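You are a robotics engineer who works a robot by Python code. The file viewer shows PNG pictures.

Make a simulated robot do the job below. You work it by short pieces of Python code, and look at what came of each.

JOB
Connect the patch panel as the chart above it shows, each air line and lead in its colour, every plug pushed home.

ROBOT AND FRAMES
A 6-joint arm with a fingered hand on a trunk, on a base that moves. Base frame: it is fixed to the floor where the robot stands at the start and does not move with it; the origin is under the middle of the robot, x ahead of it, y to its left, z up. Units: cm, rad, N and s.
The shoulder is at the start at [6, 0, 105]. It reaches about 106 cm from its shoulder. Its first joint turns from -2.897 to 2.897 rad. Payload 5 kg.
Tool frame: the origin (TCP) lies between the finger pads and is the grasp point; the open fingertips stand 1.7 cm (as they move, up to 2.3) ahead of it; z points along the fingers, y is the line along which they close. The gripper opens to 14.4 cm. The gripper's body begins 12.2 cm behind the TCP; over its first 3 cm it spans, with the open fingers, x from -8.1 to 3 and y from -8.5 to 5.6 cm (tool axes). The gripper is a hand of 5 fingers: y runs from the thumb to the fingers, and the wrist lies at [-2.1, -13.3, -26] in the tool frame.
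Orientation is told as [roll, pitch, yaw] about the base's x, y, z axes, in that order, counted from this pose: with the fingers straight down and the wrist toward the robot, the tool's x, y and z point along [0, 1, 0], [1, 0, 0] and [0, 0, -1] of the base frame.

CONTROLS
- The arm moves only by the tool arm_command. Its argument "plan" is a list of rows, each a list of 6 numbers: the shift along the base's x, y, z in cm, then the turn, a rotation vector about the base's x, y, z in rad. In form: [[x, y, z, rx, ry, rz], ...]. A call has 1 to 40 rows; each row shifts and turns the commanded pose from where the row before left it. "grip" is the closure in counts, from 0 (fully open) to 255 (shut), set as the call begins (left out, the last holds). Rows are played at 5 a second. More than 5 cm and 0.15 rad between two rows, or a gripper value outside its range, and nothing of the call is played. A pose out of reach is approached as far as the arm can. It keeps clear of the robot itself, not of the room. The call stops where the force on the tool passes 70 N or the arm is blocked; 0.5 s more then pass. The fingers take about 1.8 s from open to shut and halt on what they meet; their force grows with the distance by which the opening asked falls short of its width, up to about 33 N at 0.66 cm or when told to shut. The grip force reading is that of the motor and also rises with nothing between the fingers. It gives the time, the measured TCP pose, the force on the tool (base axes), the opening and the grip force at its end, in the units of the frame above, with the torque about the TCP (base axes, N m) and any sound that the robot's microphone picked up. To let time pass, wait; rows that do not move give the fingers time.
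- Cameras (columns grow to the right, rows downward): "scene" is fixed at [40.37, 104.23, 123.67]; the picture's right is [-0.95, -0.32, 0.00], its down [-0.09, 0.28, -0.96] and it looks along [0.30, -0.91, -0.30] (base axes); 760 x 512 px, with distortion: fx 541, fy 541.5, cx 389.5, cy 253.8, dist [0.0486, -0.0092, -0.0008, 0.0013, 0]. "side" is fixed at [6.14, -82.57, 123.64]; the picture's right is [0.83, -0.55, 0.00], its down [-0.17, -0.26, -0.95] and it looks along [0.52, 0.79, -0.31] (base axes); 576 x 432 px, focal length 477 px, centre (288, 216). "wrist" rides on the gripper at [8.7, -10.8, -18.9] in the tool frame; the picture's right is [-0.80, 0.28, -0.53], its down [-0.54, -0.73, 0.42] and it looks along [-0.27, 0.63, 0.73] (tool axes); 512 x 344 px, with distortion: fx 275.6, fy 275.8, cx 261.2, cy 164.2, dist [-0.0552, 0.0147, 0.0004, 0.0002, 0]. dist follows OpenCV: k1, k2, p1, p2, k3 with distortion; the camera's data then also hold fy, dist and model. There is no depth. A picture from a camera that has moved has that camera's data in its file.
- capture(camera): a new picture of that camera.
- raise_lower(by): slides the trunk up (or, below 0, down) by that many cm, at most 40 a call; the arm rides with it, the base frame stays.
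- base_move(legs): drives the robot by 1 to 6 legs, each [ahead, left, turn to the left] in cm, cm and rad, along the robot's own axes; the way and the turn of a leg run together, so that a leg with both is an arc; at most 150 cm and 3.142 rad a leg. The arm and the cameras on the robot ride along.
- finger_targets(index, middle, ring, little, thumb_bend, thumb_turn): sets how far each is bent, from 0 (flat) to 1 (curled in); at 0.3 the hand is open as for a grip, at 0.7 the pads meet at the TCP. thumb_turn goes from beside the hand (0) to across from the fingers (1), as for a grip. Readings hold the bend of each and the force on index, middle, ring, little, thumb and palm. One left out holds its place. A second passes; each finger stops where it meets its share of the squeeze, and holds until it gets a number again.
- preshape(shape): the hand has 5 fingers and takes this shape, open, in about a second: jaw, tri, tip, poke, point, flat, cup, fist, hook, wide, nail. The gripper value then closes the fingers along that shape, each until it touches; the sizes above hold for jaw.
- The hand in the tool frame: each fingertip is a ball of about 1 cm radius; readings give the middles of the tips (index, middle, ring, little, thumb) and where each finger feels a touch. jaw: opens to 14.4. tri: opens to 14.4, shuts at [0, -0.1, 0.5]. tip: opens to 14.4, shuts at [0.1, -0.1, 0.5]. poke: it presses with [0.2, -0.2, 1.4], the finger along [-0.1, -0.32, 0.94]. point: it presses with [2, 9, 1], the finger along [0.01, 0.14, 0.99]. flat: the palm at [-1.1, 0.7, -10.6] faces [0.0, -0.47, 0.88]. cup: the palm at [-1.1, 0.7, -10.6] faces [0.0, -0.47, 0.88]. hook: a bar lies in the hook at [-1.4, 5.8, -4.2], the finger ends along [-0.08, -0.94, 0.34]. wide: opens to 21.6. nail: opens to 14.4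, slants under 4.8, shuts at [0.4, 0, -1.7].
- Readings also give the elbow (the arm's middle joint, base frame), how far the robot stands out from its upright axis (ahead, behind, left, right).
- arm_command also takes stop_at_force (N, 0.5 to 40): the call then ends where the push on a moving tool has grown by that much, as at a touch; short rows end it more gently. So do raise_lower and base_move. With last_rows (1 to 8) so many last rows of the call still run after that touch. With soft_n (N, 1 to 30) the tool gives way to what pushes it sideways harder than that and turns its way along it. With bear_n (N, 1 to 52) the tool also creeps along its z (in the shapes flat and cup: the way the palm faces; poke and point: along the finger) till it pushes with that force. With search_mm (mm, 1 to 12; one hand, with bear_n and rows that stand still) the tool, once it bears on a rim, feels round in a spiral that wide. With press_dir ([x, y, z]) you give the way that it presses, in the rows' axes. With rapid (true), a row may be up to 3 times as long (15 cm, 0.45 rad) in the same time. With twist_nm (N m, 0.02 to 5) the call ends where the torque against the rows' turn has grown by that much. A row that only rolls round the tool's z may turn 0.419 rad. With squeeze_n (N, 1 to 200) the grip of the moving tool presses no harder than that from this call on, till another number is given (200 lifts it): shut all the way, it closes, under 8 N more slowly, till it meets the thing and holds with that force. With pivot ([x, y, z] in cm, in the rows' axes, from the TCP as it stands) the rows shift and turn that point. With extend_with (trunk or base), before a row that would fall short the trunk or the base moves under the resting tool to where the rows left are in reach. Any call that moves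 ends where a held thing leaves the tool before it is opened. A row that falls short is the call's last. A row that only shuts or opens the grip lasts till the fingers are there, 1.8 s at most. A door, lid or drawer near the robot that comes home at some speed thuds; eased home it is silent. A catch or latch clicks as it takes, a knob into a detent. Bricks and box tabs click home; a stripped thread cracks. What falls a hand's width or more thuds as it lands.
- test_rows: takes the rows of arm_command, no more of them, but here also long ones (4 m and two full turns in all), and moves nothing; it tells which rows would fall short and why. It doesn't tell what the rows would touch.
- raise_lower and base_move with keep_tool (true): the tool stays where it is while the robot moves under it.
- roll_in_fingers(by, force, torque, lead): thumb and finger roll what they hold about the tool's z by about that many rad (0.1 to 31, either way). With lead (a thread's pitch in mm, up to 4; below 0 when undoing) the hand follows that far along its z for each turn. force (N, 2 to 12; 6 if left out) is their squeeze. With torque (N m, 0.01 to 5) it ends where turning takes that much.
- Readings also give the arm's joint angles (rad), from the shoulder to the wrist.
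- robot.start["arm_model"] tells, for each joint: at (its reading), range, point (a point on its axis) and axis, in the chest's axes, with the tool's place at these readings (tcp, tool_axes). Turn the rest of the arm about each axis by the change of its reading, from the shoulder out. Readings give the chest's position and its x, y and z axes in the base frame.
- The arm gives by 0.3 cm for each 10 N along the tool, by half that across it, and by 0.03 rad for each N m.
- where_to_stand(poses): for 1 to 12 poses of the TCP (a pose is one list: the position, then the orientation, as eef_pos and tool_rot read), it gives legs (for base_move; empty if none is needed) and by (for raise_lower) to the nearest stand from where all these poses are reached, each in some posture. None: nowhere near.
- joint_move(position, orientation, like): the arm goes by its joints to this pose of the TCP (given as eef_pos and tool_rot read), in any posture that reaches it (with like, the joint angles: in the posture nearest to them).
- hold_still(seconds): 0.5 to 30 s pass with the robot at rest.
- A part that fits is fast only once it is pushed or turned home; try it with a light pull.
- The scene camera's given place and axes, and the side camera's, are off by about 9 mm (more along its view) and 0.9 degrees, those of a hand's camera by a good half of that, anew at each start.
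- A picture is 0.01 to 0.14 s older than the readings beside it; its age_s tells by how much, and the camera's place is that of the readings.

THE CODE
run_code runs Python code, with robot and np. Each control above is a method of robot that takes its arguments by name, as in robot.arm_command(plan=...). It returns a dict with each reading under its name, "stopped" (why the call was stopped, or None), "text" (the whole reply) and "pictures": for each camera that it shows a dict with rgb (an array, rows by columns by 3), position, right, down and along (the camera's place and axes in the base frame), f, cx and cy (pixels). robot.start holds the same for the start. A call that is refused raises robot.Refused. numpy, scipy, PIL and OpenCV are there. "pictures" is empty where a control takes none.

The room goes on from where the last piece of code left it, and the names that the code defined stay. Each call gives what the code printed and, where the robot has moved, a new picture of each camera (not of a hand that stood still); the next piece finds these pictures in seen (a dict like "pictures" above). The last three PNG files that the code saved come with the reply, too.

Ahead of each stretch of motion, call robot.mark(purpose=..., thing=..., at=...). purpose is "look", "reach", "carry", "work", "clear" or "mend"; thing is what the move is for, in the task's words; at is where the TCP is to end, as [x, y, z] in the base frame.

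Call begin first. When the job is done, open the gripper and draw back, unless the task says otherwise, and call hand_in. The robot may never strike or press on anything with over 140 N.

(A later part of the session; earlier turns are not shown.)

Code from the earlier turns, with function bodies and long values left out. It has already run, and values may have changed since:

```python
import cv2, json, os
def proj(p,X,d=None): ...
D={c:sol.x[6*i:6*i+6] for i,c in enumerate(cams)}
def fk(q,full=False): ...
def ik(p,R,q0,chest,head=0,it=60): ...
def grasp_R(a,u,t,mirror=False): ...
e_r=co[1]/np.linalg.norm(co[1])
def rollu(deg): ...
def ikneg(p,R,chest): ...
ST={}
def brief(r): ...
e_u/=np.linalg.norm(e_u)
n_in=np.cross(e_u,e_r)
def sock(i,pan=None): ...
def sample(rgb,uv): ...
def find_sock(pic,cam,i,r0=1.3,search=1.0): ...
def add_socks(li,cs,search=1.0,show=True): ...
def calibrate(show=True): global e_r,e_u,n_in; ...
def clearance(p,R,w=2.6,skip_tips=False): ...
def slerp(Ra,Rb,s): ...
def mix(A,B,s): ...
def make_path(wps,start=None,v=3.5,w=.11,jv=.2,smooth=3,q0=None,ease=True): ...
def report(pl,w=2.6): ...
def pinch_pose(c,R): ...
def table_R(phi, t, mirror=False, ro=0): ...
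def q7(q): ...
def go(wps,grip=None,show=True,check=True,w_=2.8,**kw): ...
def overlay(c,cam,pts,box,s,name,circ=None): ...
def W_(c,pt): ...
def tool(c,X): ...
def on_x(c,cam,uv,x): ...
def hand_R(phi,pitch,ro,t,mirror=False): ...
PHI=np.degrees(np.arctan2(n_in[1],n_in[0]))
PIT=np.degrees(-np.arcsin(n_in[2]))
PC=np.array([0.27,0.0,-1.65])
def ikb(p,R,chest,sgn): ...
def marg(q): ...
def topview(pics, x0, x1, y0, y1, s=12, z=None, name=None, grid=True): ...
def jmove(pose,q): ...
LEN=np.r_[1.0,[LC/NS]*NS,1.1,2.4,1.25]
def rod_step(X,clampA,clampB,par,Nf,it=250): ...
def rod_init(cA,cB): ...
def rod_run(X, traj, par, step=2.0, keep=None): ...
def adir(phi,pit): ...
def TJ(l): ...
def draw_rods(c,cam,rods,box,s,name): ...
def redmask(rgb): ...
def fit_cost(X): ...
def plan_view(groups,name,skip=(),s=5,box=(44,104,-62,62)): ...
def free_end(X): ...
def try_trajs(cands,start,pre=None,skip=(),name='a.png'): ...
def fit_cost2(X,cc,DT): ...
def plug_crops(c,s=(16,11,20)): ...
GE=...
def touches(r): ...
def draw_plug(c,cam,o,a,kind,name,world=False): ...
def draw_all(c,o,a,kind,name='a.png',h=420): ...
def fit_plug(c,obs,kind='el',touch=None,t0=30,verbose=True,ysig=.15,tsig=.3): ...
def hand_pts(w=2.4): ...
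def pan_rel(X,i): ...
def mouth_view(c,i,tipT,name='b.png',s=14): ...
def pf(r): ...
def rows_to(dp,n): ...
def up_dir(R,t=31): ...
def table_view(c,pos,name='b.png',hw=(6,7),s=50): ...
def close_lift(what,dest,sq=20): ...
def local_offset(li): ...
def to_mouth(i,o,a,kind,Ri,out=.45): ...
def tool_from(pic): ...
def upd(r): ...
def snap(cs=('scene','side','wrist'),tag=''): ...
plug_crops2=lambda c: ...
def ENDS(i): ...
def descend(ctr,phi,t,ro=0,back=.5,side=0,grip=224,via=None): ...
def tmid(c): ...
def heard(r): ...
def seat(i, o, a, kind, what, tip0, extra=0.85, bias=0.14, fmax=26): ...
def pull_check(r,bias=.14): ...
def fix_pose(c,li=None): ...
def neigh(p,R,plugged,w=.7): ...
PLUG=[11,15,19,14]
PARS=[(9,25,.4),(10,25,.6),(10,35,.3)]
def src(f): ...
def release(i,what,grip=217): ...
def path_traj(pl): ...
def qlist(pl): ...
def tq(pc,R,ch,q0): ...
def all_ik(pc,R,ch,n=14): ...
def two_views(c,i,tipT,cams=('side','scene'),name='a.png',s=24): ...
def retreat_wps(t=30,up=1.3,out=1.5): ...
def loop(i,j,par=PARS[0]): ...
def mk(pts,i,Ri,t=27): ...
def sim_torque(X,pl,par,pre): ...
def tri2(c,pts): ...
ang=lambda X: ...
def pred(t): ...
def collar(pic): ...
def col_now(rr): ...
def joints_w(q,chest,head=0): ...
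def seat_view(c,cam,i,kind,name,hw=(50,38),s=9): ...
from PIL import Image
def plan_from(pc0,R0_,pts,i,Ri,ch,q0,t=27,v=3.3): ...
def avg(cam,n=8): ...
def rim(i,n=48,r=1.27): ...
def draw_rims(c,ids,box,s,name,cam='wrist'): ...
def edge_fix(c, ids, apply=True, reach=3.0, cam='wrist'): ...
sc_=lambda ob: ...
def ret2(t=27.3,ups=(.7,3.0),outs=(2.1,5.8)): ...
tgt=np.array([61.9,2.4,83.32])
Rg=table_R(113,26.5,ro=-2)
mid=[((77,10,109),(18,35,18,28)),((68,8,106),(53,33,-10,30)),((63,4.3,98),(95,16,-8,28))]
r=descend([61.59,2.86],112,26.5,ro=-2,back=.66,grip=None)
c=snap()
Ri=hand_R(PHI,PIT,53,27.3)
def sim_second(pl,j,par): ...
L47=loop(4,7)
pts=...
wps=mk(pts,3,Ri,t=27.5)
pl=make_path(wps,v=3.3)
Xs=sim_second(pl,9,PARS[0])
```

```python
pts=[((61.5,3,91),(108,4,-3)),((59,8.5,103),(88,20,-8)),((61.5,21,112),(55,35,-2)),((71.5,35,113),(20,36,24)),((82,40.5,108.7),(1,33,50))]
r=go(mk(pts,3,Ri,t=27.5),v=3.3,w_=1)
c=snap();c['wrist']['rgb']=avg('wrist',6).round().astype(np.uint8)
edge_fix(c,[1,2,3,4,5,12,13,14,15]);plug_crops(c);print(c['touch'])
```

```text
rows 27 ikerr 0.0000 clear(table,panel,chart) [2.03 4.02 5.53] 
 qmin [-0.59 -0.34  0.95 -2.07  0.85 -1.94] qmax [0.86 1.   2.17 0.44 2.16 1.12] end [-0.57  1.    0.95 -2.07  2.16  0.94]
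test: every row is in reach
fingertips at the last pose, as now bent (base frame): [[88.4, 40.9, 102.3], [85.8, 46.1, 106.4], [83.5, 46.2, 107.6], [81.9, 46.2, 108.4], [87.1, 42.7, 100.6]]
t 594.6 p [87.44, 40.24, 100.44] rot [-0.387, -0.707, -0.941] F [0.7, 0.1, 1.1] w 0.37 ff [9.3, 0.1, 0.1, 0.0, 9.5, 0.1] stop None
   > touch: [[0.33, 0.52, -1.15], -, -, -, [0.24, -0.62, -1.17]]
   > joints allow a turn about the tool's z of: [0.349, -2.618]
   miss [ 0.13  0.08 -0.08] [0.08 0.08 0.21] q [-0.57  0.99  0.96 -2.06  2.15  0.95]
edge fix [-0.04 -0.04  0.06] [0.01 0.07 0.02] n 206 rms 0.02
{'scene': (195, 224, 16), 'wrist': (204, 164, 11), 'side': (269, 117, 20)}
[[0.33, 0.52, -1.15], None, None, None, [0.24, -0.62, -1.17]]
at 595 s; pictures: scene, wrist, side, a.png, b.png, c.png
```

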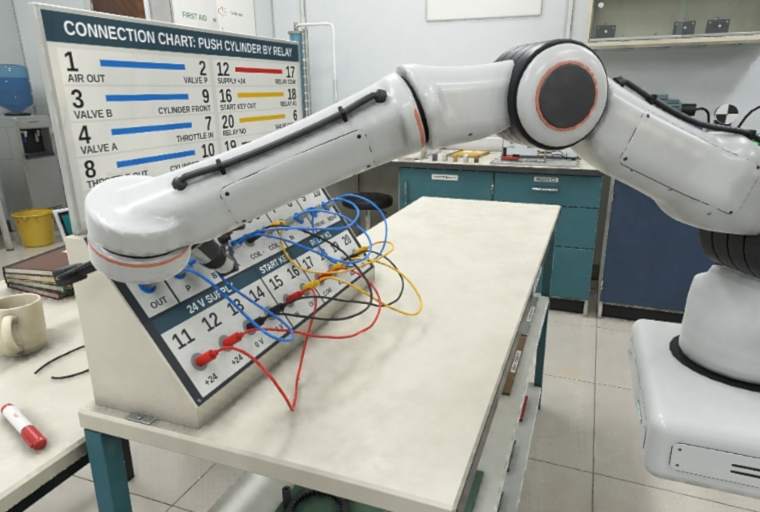

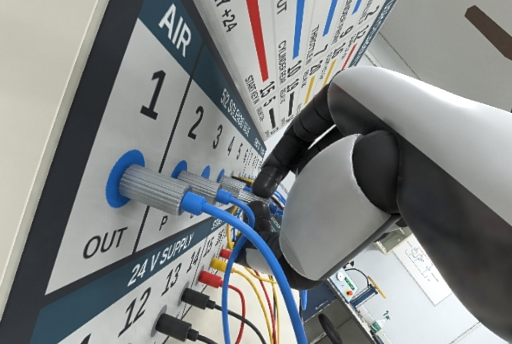

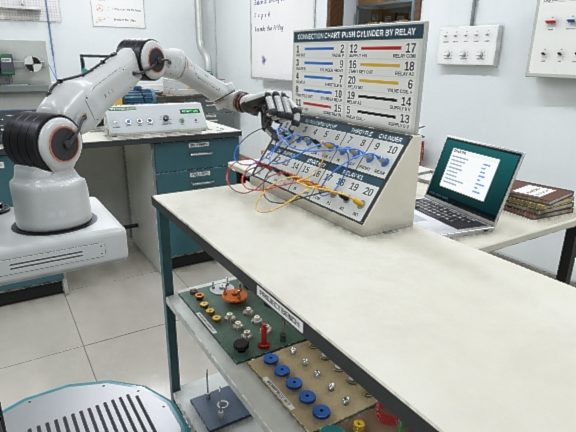

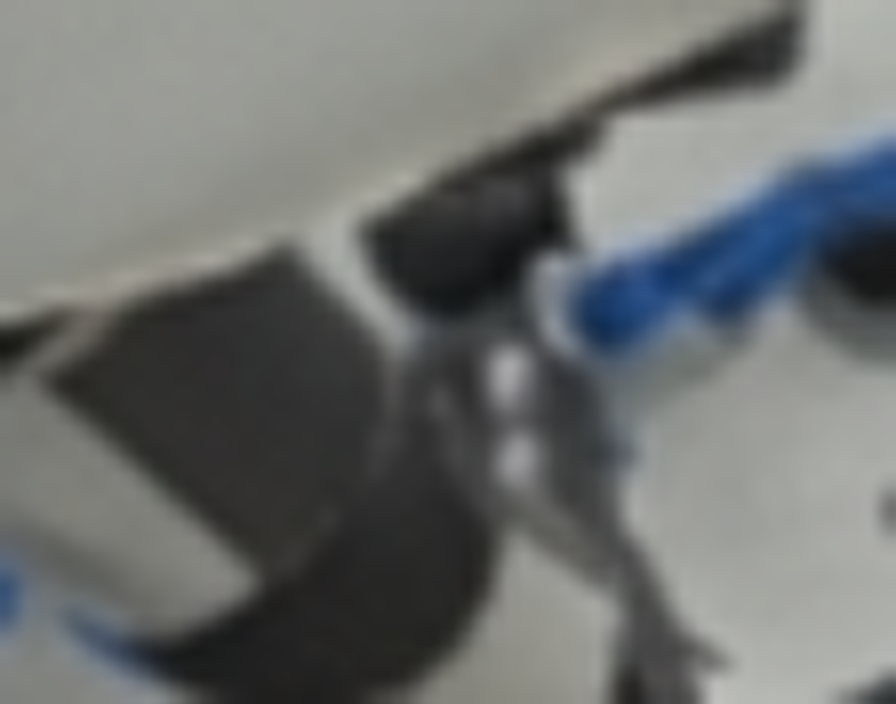

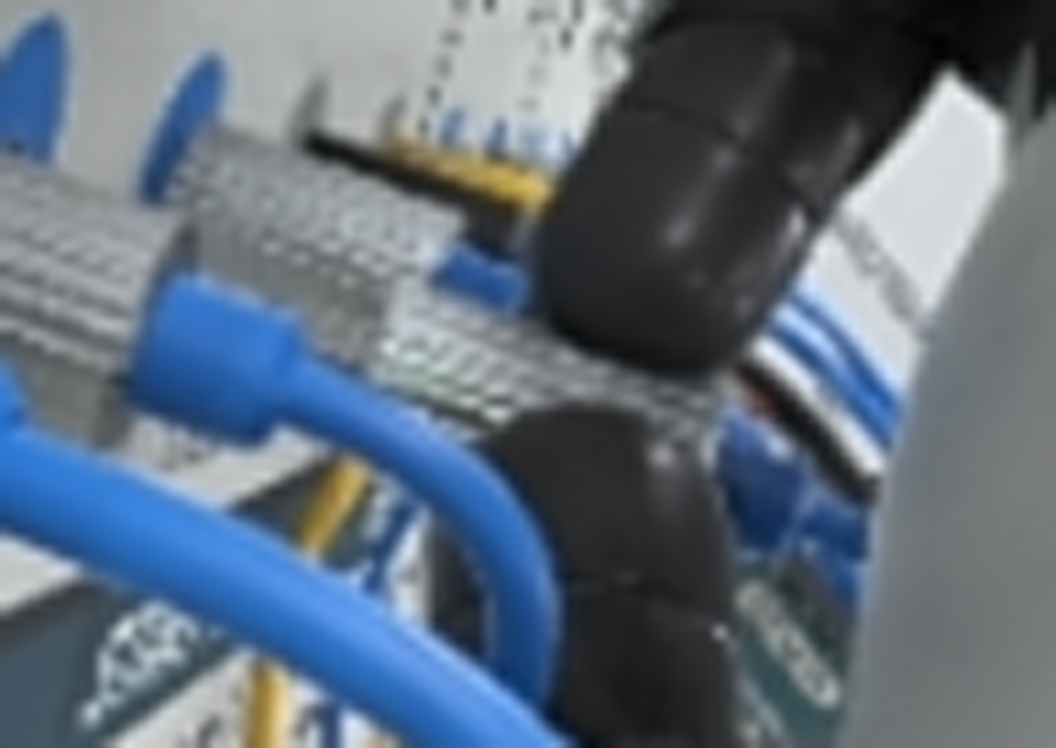

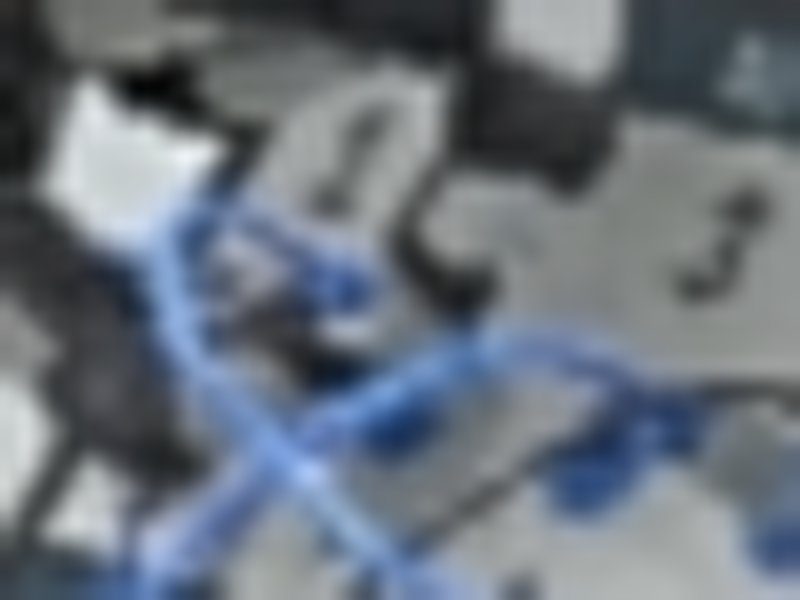

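```python
obs=[('wrist','front',(380,360),10),('wrist','rear',(712,474),7),('wrist','rel',(796,507),7),('wrist','r',(450,292),10),('wrist','r',(718,388),9),('scene','rear',(575,305),20),('side','rel',(315,270),25)]
o,a=fit_plug(c,sc_(obs),'air',touch=tmid(c),t0=22,tsig=.05,ysig=.035);draw_all(c,o,a,'air',h=520)
B_=cv2.resize(c['wrist']['rgb'][178:218,215:290],None,fx=16,fy=16,interpolation=cv2.INTER_CUBIC)
B_=np.clip((B_.astype(float)-70)*2,0,255).astype(np.uint8);B2=B_.copy()
for k in ('tip','front','rear','rel'):
    u=(proj(c['wrist'],W_(c,o+a*GE['air'][k]),D['wrist'])[0]-[215,178]+.5)*16;cv2.circle(B2,(int(u[0]),int(u[1])),4,(0,255,0),-1)
Image.fromarray(B2).save('b.png')
print(pan_rel(W_(c,o+a*2.22),3))
ph_=sock(3)-GE['air']['front']*n_in-Ri@o
print(clearance(ph_,Ri,.4,True),neigh(ph_,Ri,PLUG,.4))
```

```text
centre [ 0.69 -0.05 -0.77] t 23.0 yaw -0.8 tip [ 2.74 -0.08  0.1 ] sd [0.05 0.06 0.1  2.3  1.48] cost 4.1
[ 0.16 -0.36  2.12]
(array([14.52,  0.9 ,  2.82]), (np.int64(12), np.int64(2), np.int64(6))) [(2, (0.29, 16)), (1, (0.21, 19))]
at 595 s; pictures: b.png
```

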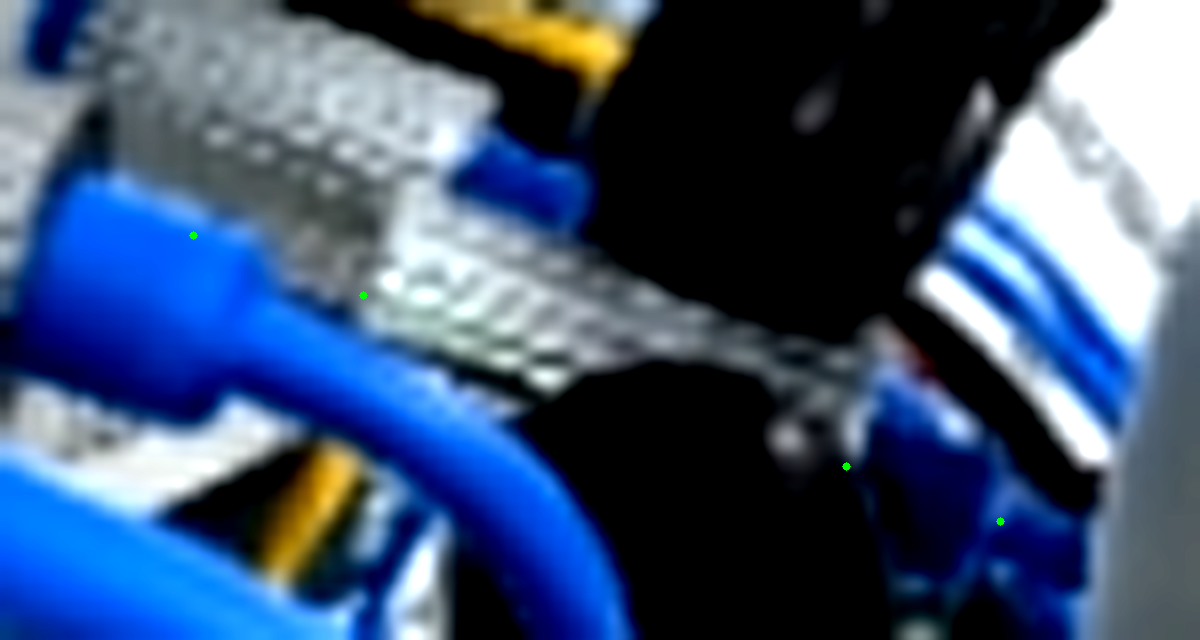

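```python
c['side']['rgb']=avg('side',6).round().astype(np.uint8);c['scene']['rgb']=avg('scene',6).round().astype(np.uint8)
Image.fromarray(draw_plug(c,'side',o,a,'air',None)).save('a.png')
Image.fromarray(draw_plug(c,'scene',o,a,'air',None)).save('c.png')
```

```text
at 595 s; pictures: a.png, c.png
```

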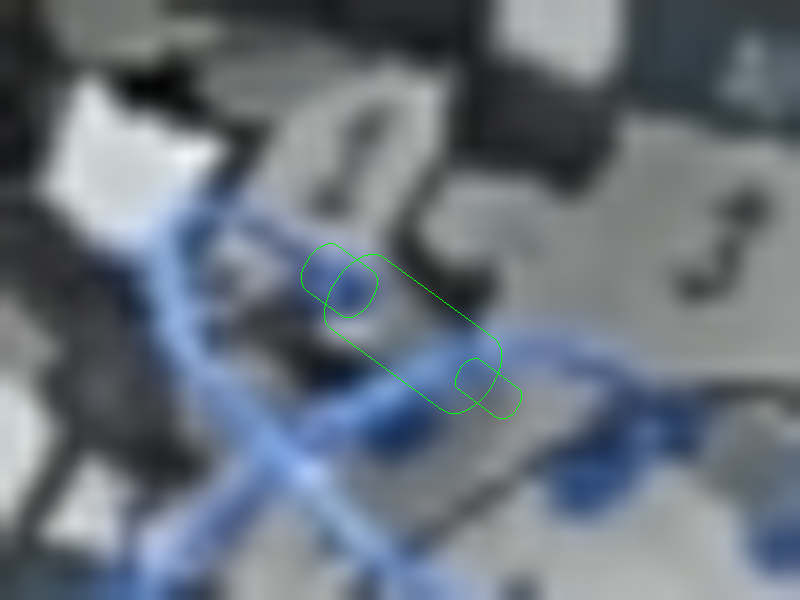

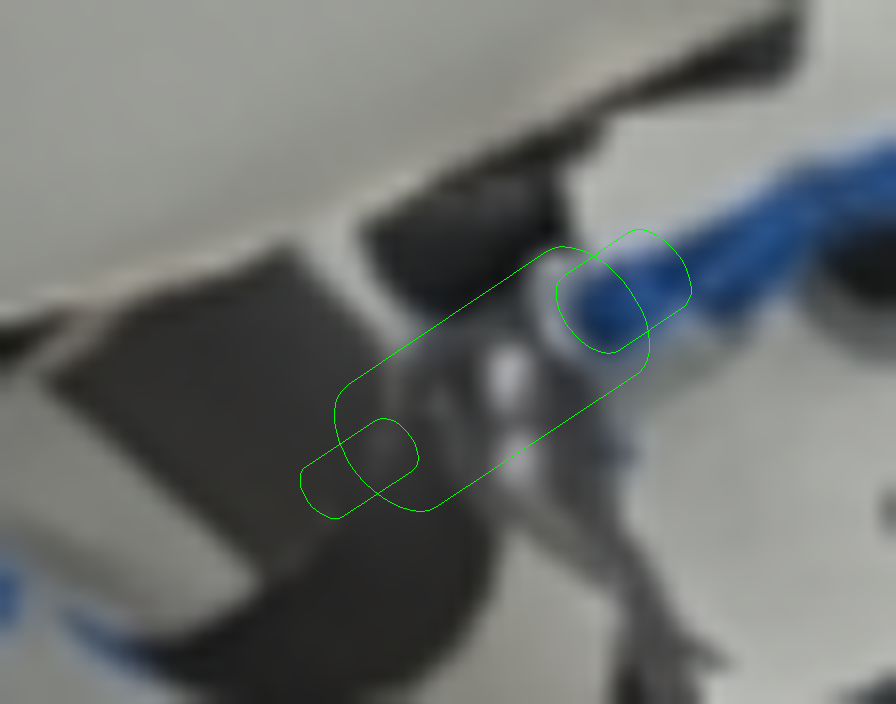

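```python
Ri=hand_R(PHI,PIT,53,27.2)
c,tipT=to_mouth(3,o,a,'air',Ri,out=.5)
c['wrist']['rgb']=avg('wrist',4).round().astype(np.uint8)
edge_fix(c,[1,2,3,4,5,12,13,14,15]);tip0=pan_rel(W_(c,tipT),3);print(tip0,ST['r']['finger forces'],ST['r']['touch'])
mouth_view(c,3,tipT,s=12)
```

```text
home clearance (array([14.42,  0.9 ,  2.78]), (np.int64(12), np.int64(2), np.int64(6))) misalign 4.2
tip [-0.1   0.04  0.41] None [-1.6, -0.5, 0.7]
(200, 166, 12)
edge fix [ 0.08 -0.01  0.09] [ 0.06  0.03 -0.15] n 132 rms 0.19
[-0.02  0.03  0.5 ] [17.8, 0.0, 0.0, 0.0, 16.7, 0.1] [[0.3, 0.59, -0.95], None, None, None, [0.32, -0.76, -1.01]]
(200, 166, 12)
at 596 s; pictures: scene, wrist, side, b.png
```

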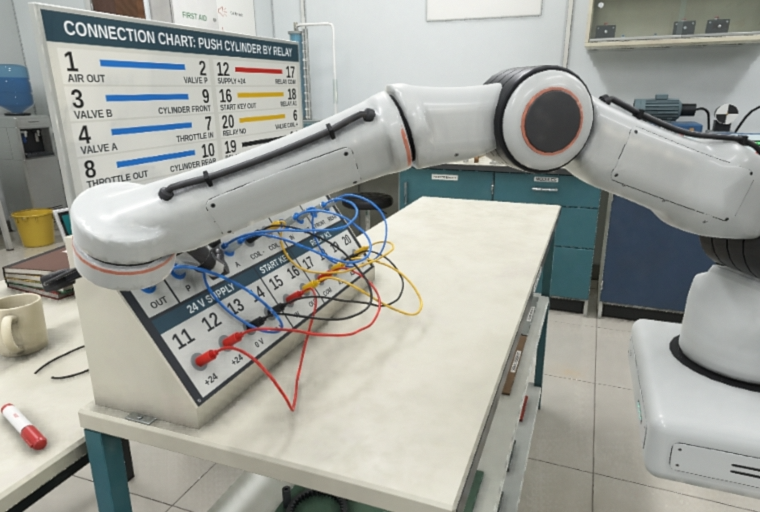

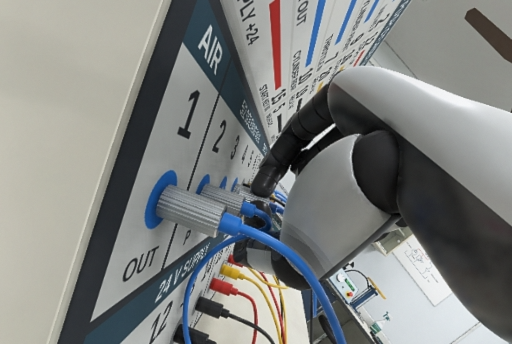

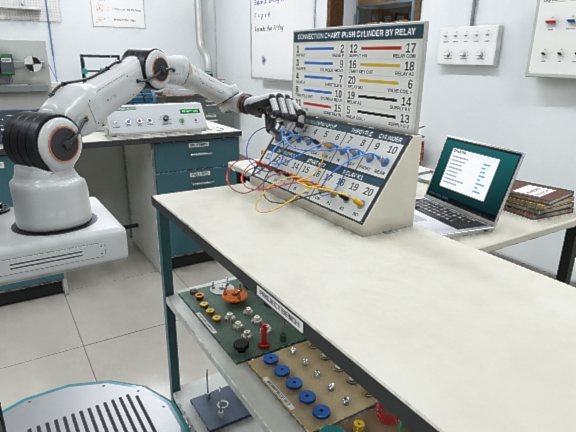

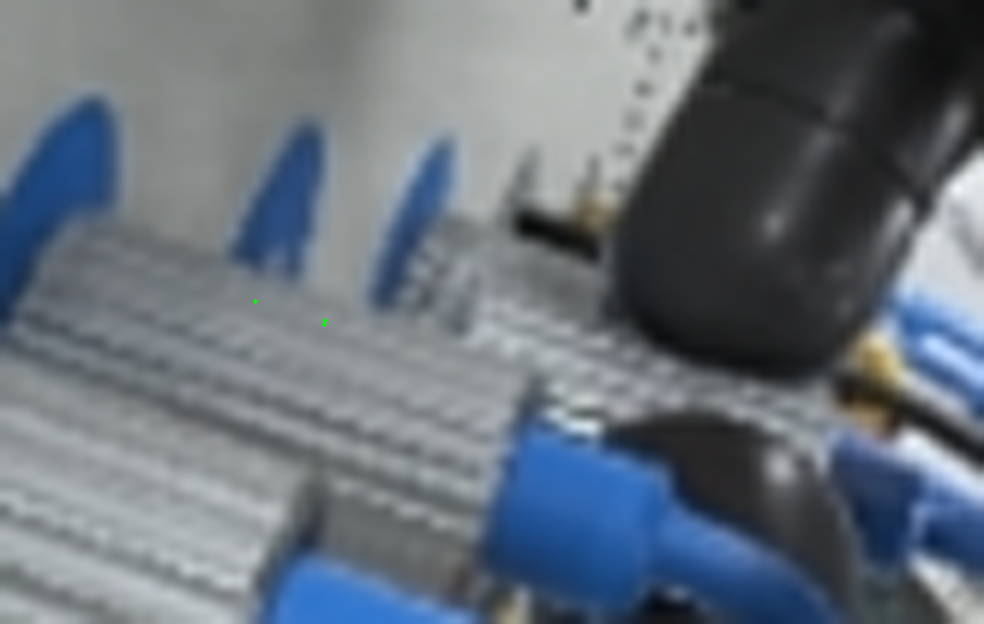

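```python
ok,r=seat(3,o,a,'air',"blue air line",[-.02,.03,.5],extra=.78)
print(ok,r['finger forces'],r.get('touch'))
if ok:r=pull_check(r)
c=snap();plug_crops(c)
```

```text
entered: tip [ 0.02 -0.14 -0.38] F [ 2.26 -1.21  6.78] None
t 600.0 p [90.45, 40.67, 98.94] rot [-0.381, -0.724, -0.953] F [-14.3, -3.9, 11.4] w 0.3 ff [35.0, 0.0, 0.0, 0.0, 30.2, 0.0] stop None
   > mean force: [-14.56, -3.92, 12.74]
   > touch: [[0.2, 0.57, -0.84], -, -, -, [0.03, -0.63, -1.12]]
   > joints allow a turn about the tool's z of: [0.0, -2.443]
   > heard: snap
centre [-0.09  0.2   0.98] F [ 4.28  2.14 19.15]
True [35.0, 0.0, 0.0, 0.0, 30.2, 0.0] [[0.2, 0.57, -0.84], None, None, None, [0.03, -0.63, -1.12]]
pull [ 1.14  2.73 -3.58] []
{'scene': (179, 233, 16), 'wrist': (204, 164, 11), 'side': (276, 121, 20)}
at 601 s; pictures: scene, wrist, side, a.png, b.png, c.png
```

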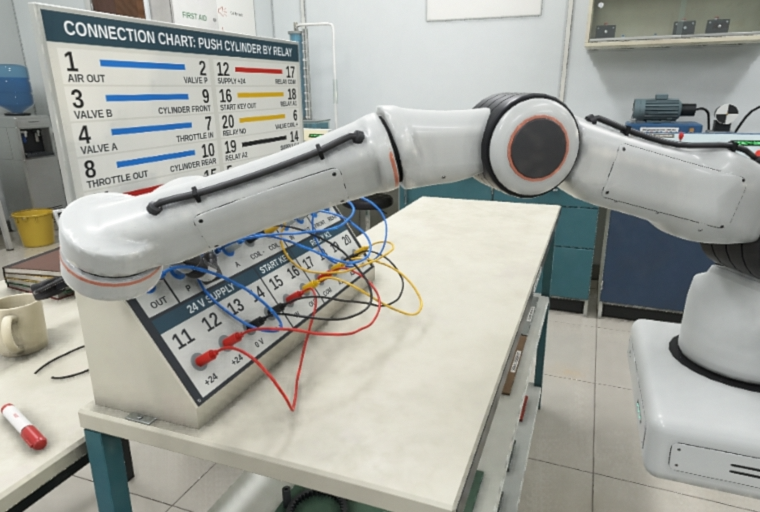

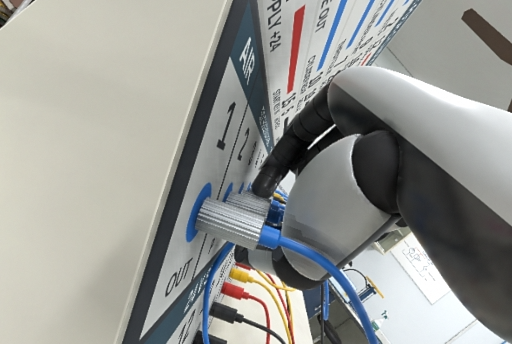

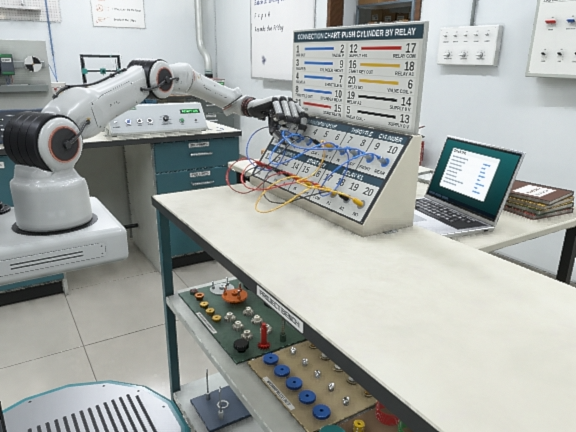

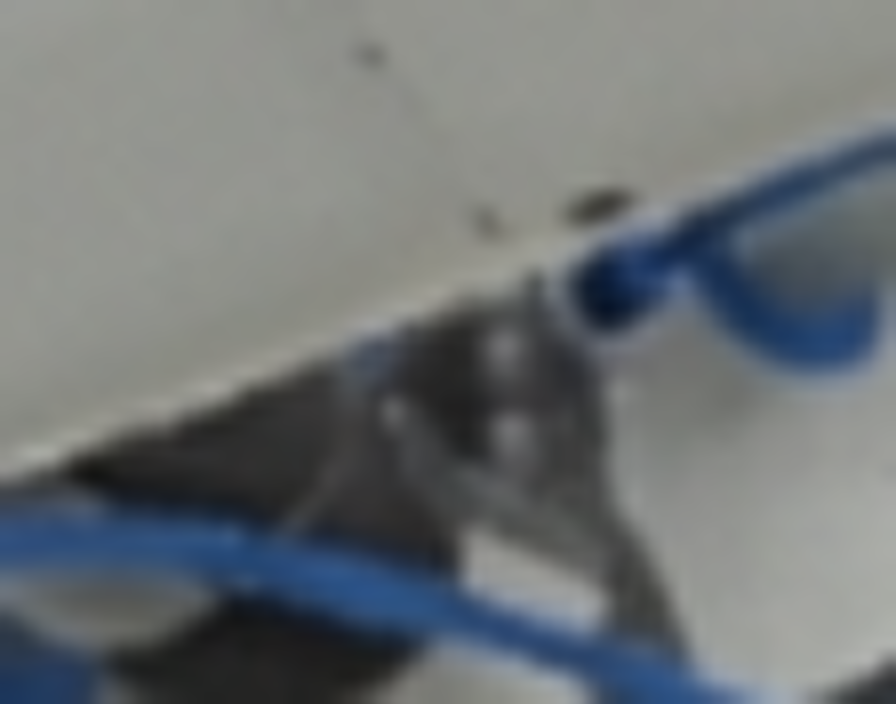

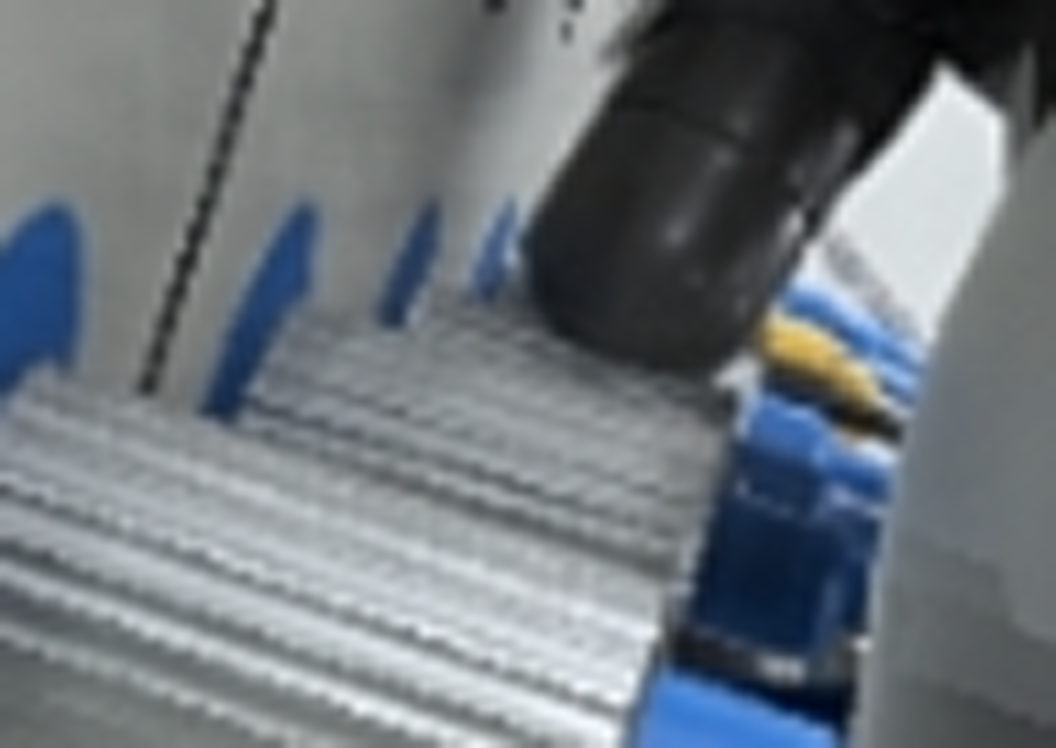

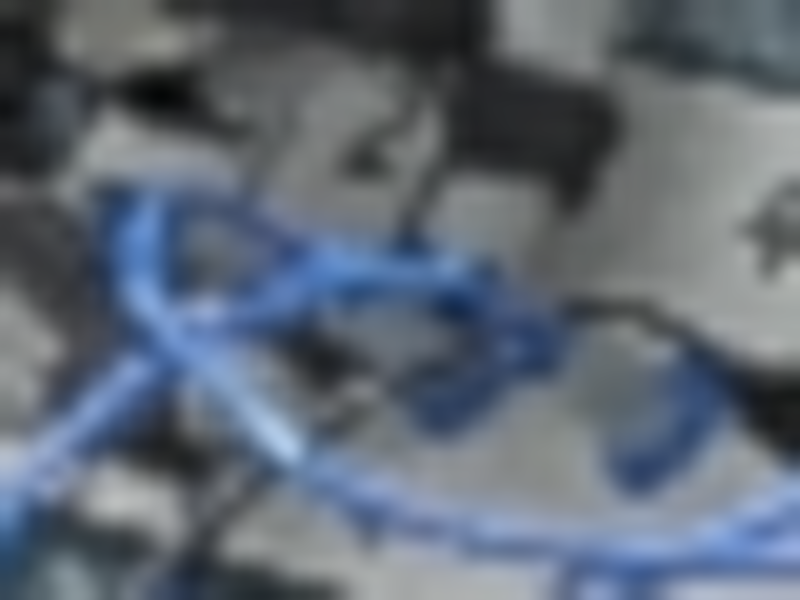

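```python
PLUG.append(3)
release(3,"blue air line plug in socket 3",221)
fin1=pinch_pose((79,44,111),hand_R(3,33,42,27.5))
robot.mark(purpose="clear",thing="patch panel",at=[float(x) for x in fin1[0]])
r=go(ret2()+[fin1],w_=2)
c=snap();c['wrist']['rgb']=avg('wrist',6).round().astype(np.uint8)
edge_fix(c,list(range(1,21)))
Image.fromarray(cv2.resize(c['wrist']['rgb'][60:344,0:300],None,fx=4,fy=4,interpolation=cv2.INTER_CUBIC)).save('b.png')
```

```text
open 2.14 [0.1, 0.0, 0.0, 0.0, 0.0, 0.1] [0.2, -0.2, 1.1]
rows 6 ikerr 0.0001 clear(table,panel,chart) [13.78  0.67  2.44] 
 qmin [-0.65  0.65  0.74 -2.13  2.17  0.83] qmax [-0.55  1.14  1.22 -1.97  2.25  0.96] end [-0.65  0.65  1.22 -1.97  2.23  0.96]
test: every row is in reach
fingertips at the last pose, as now bent (base frame): [[79.6, 42.7, 112.1], [76.8, 47.0, 115.1], [74.4, 47.2, 116.3], [72.9, 47.2, 117.2], [77.8, 45.9, 109.9]]
t 605.0 p [78.5, 43.21, 109.79] rot [-0.228, -0.591, -1.066] F [0.1, 0.4, -0.2] w 1.99 ff [0.0, 0.0, 0.0, 0.1, 0.0, 0.0] stop None
   > joints allow a turn about the tool's z of: [0.349, -2.967]
   miss [-0.24  0.15 -0.07] [ 0.57 -0.2   0.08] q [-0.65  0.64  1.22 -1.96  2.23  0.96]
edge fix [-0.07  0.09  0.12] [-0.12  0.04 -0.01] n 404 rms 0.03
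at 605 s; pictures: scene, wrist, side, b.png
```

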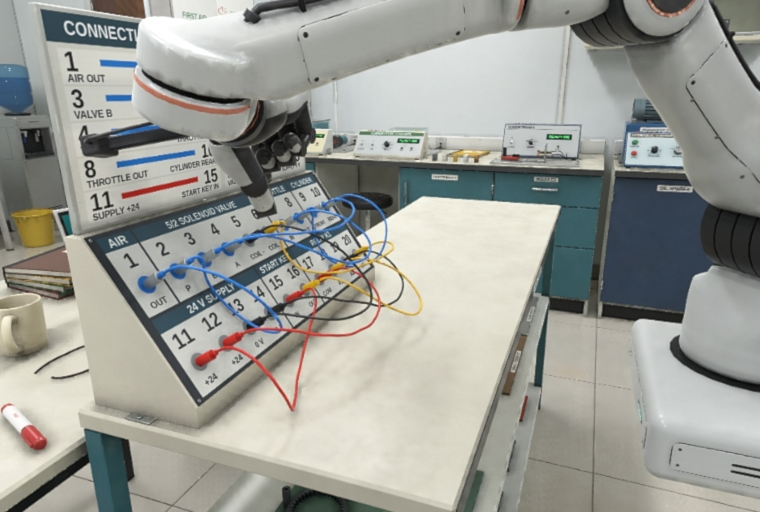

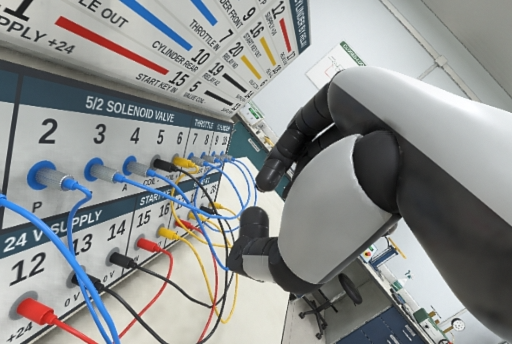

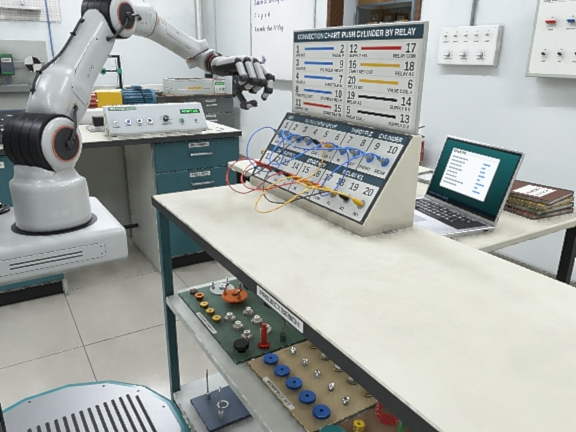

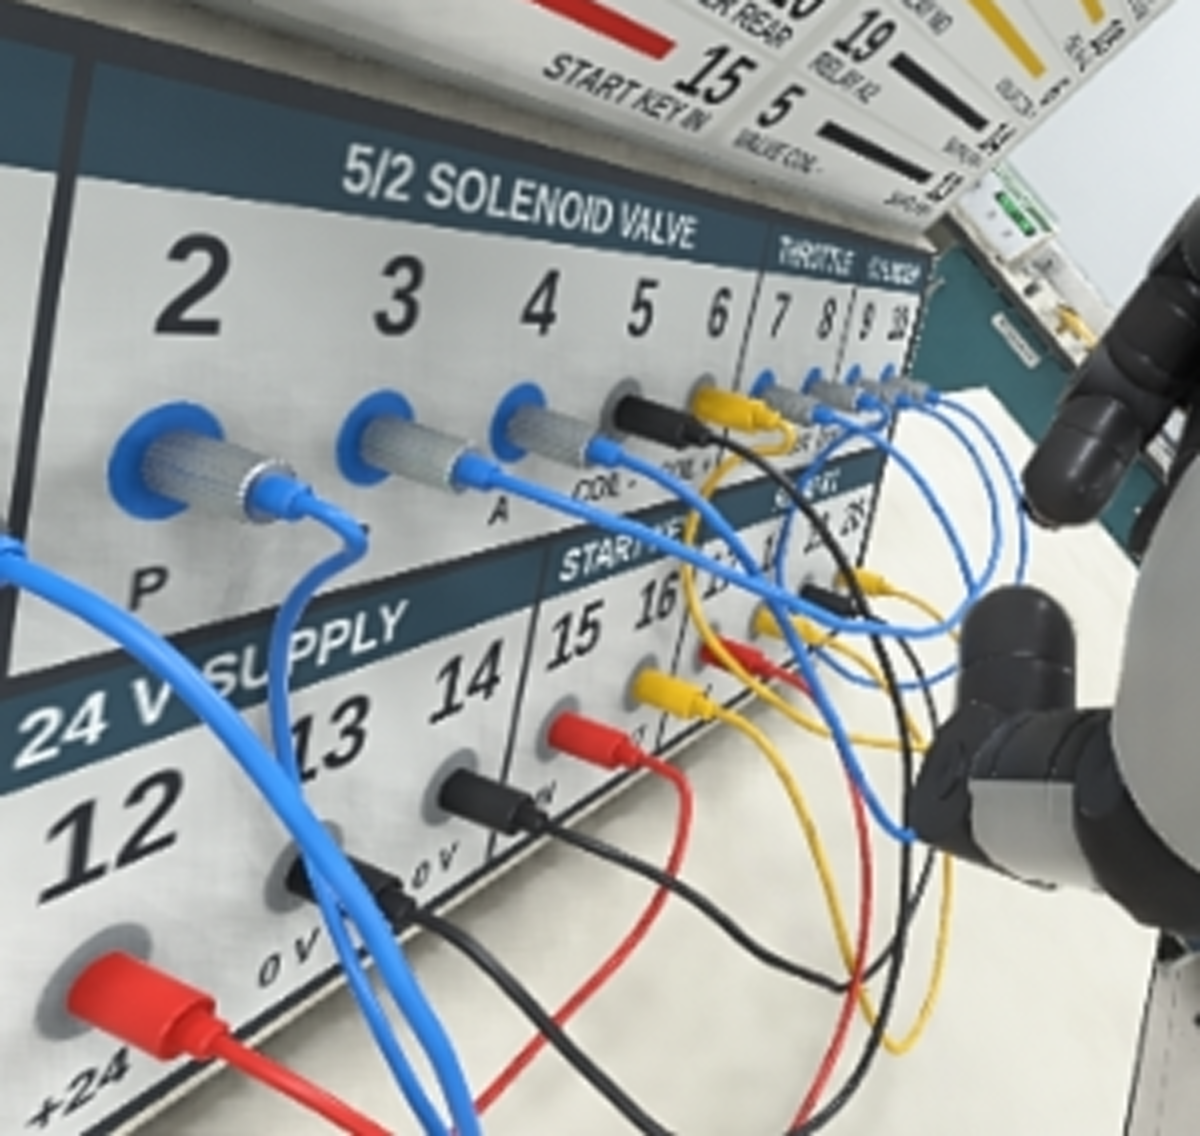

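```python
def home_overlay(c,cam,ids,box,s,name):
    im,(x0,y0,_)=overlay(c,cam,[],box,s,None);th=np.linspace(0,2*np.pi,40)
    for i in ids:
        g=GE['air' if i in (1,2,3,4,7,8,9,10) else 'el']
        for out,rr in ((g['front']-g['rear'],g['r']),(g['front']-g['rel'],g['rr'])):
            X=sock(i)-out*n_in+rr*(np.cos(th)[:,None]*e_r+np.sin(th)[:,None]*e_u)
            u=(proj(c[cam],X,D[cam])-[x0,y0]+.5)*s-.5;cv2.polylines(im,[np.round(u).astype(np.int32)],True,(0,255,0),1,cv2.LINE_AA)
    Image.fromarray(im).save(name)
home_overlay(c,'wrist',range(2,21),(140,140,250,255),11,'a.png')
home_overlay(c,'wrist',range(2,21),(10,145,175,335),6,'b.png')
c['scene']['rgb']=avg('scene',6).round().astype(np.uint8)
home_overlay(c,'scene',range(1,21),(130,190,380,380),6,'c.png')
```

```text
at 605 s; pictures: a.png, b.png, c.png
```

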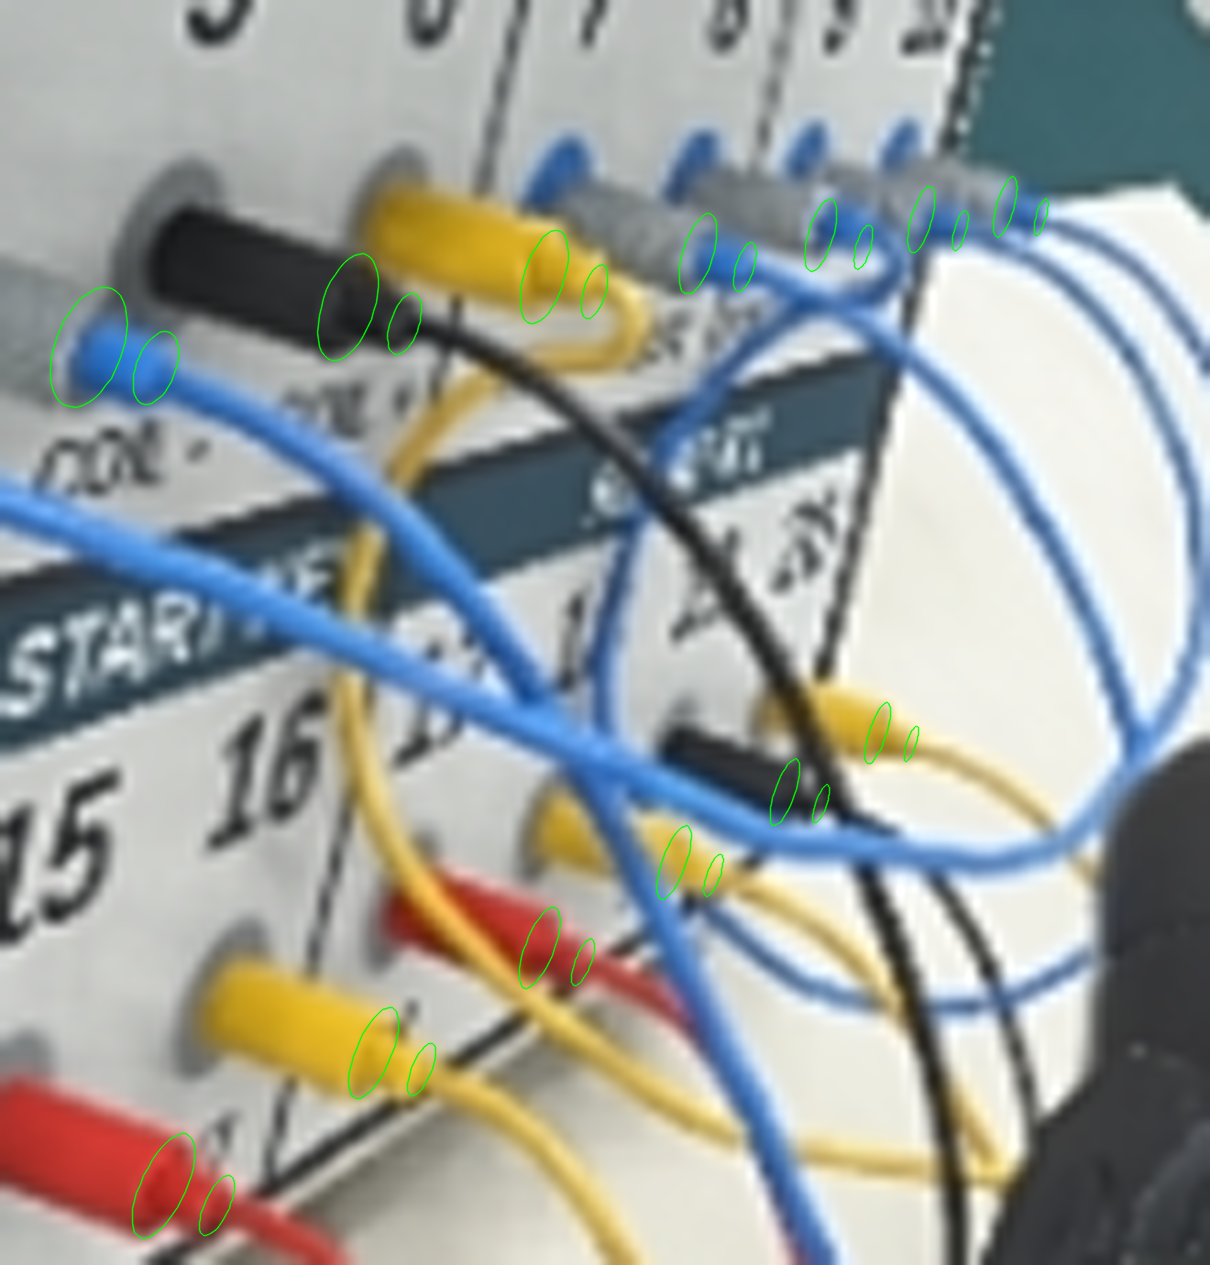

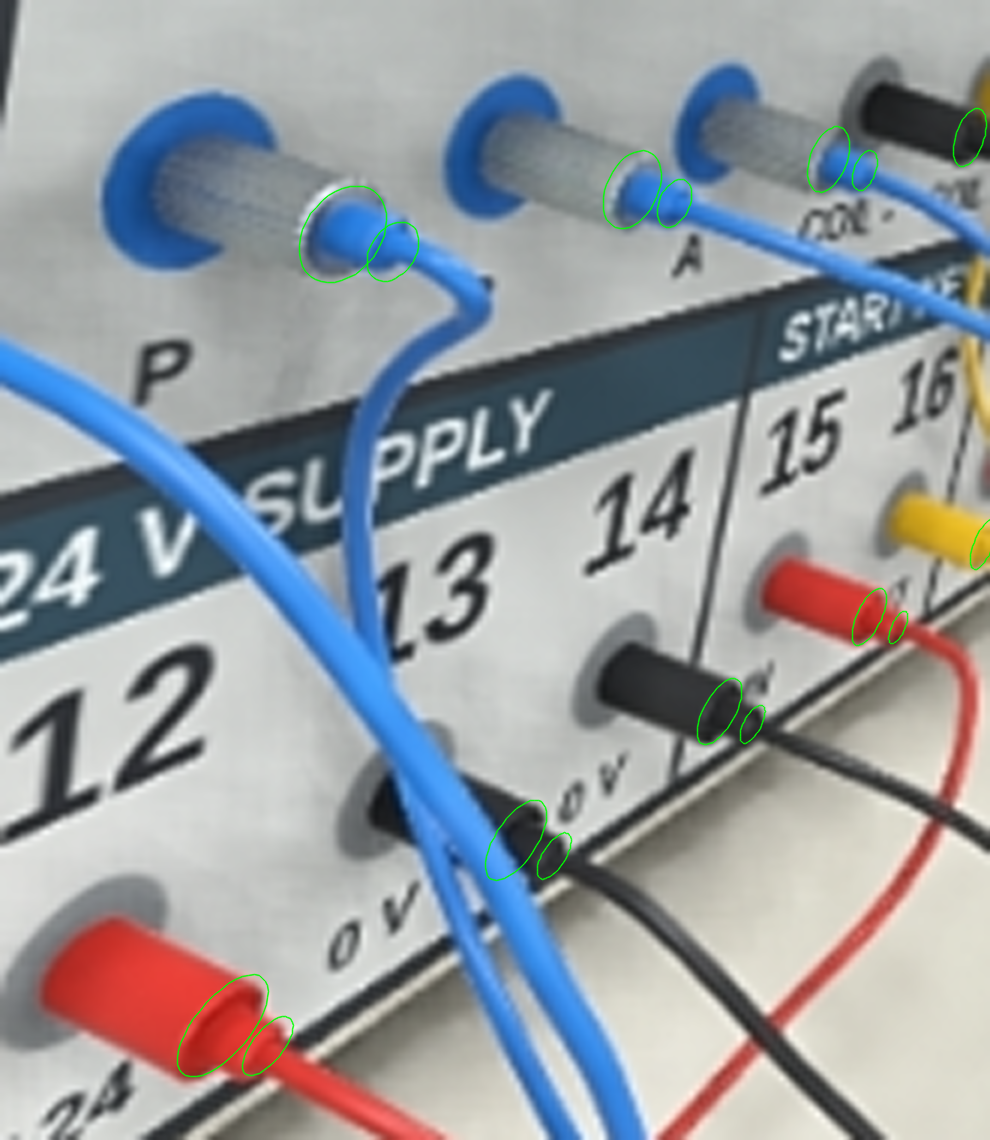

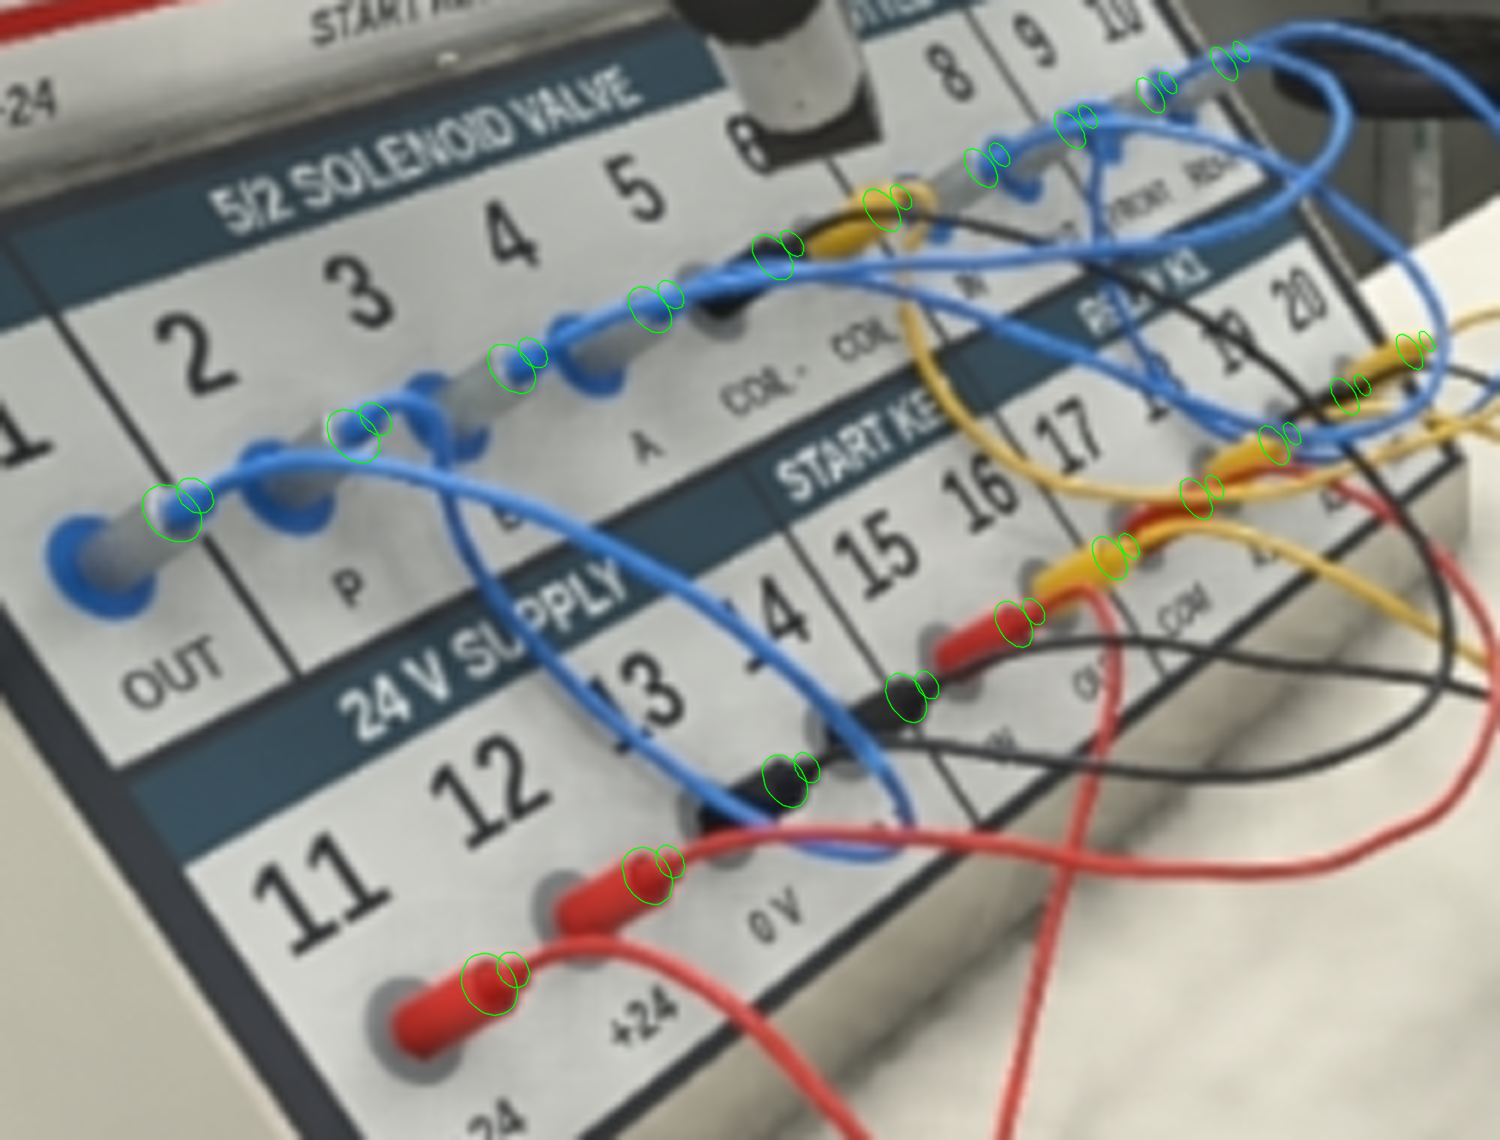

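```python
fin2=pinch_pose((62,42,118),hand_R(3,33,30,27.5))
robot.mark(purpose="clear",thing="patch panel",at=[float(x) for x in fin2[0]])
r=go([fin2],grip=0,v=2.4,w_=2)
c=snap()
for cam in ('scene','side'):c[cam]['rgb']=avg(cam,4).round().astype(np.uint8)
Image.fromarray(cv2.resize(c['scene']['rgb'][0:470,0:480],None,fx=2.8,fy=2.8,interpolation=cv2.INTER_CUBIC)).save('a.png')
Image.fromarray(cv2.resize(c['side']['rgb'][10:250,210:450],None,fx=5,fy=5,interpolation=cv2.INTER_CUBIC)).save('b.png')
print(r['width'],r['force'],r['finger forces'])
```

```text
rows 9 ikerr 0.0000 clear(table,panel,chart) [25.56 16.7  14.59] 
 qmin [-0.76  0.2   1.22 -1.96  2.23  0.91] qmax [-0.65  0.65  1.6  -1.9   2.48  0.98] end [-0.76  0.2   1.6  -1.91  2.48  0.91]
test: every row is in reach
fingertips at the last pose, as now bent (base frame): [[62.8, 40.3, 118.7], [60.5, 44.2, 122.5], [58.1, 44.5, 123.7], [56.6, 44.6, 124.6], [61.5, 43.8, 117.2]]
t 607.2 p [61.74, 41.19, 116.47] rot [-0.167, -0.436, -1.21] F [0.0, -0.8, 0.7] w 13.55 ff [0.0, 0.0, 0.0, 0.0, 0.0, 0.0] stop None
   > joints allow a turn about the tool's z of: [0.175, -3.491]
   miss [-0.01 -0.03 -0.16] [-0.17  0.18  0.1 ] q [-0.76  0.2   1.6  -1.92  2.49  0.9 ]
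13.55 [0.0, -0.8, 0.7] [0.0, 0.0, 0.0, 0.0, 0.0, 0.0]
at 608 s; pictures: scene, wrist, side, a.png, b.png
```

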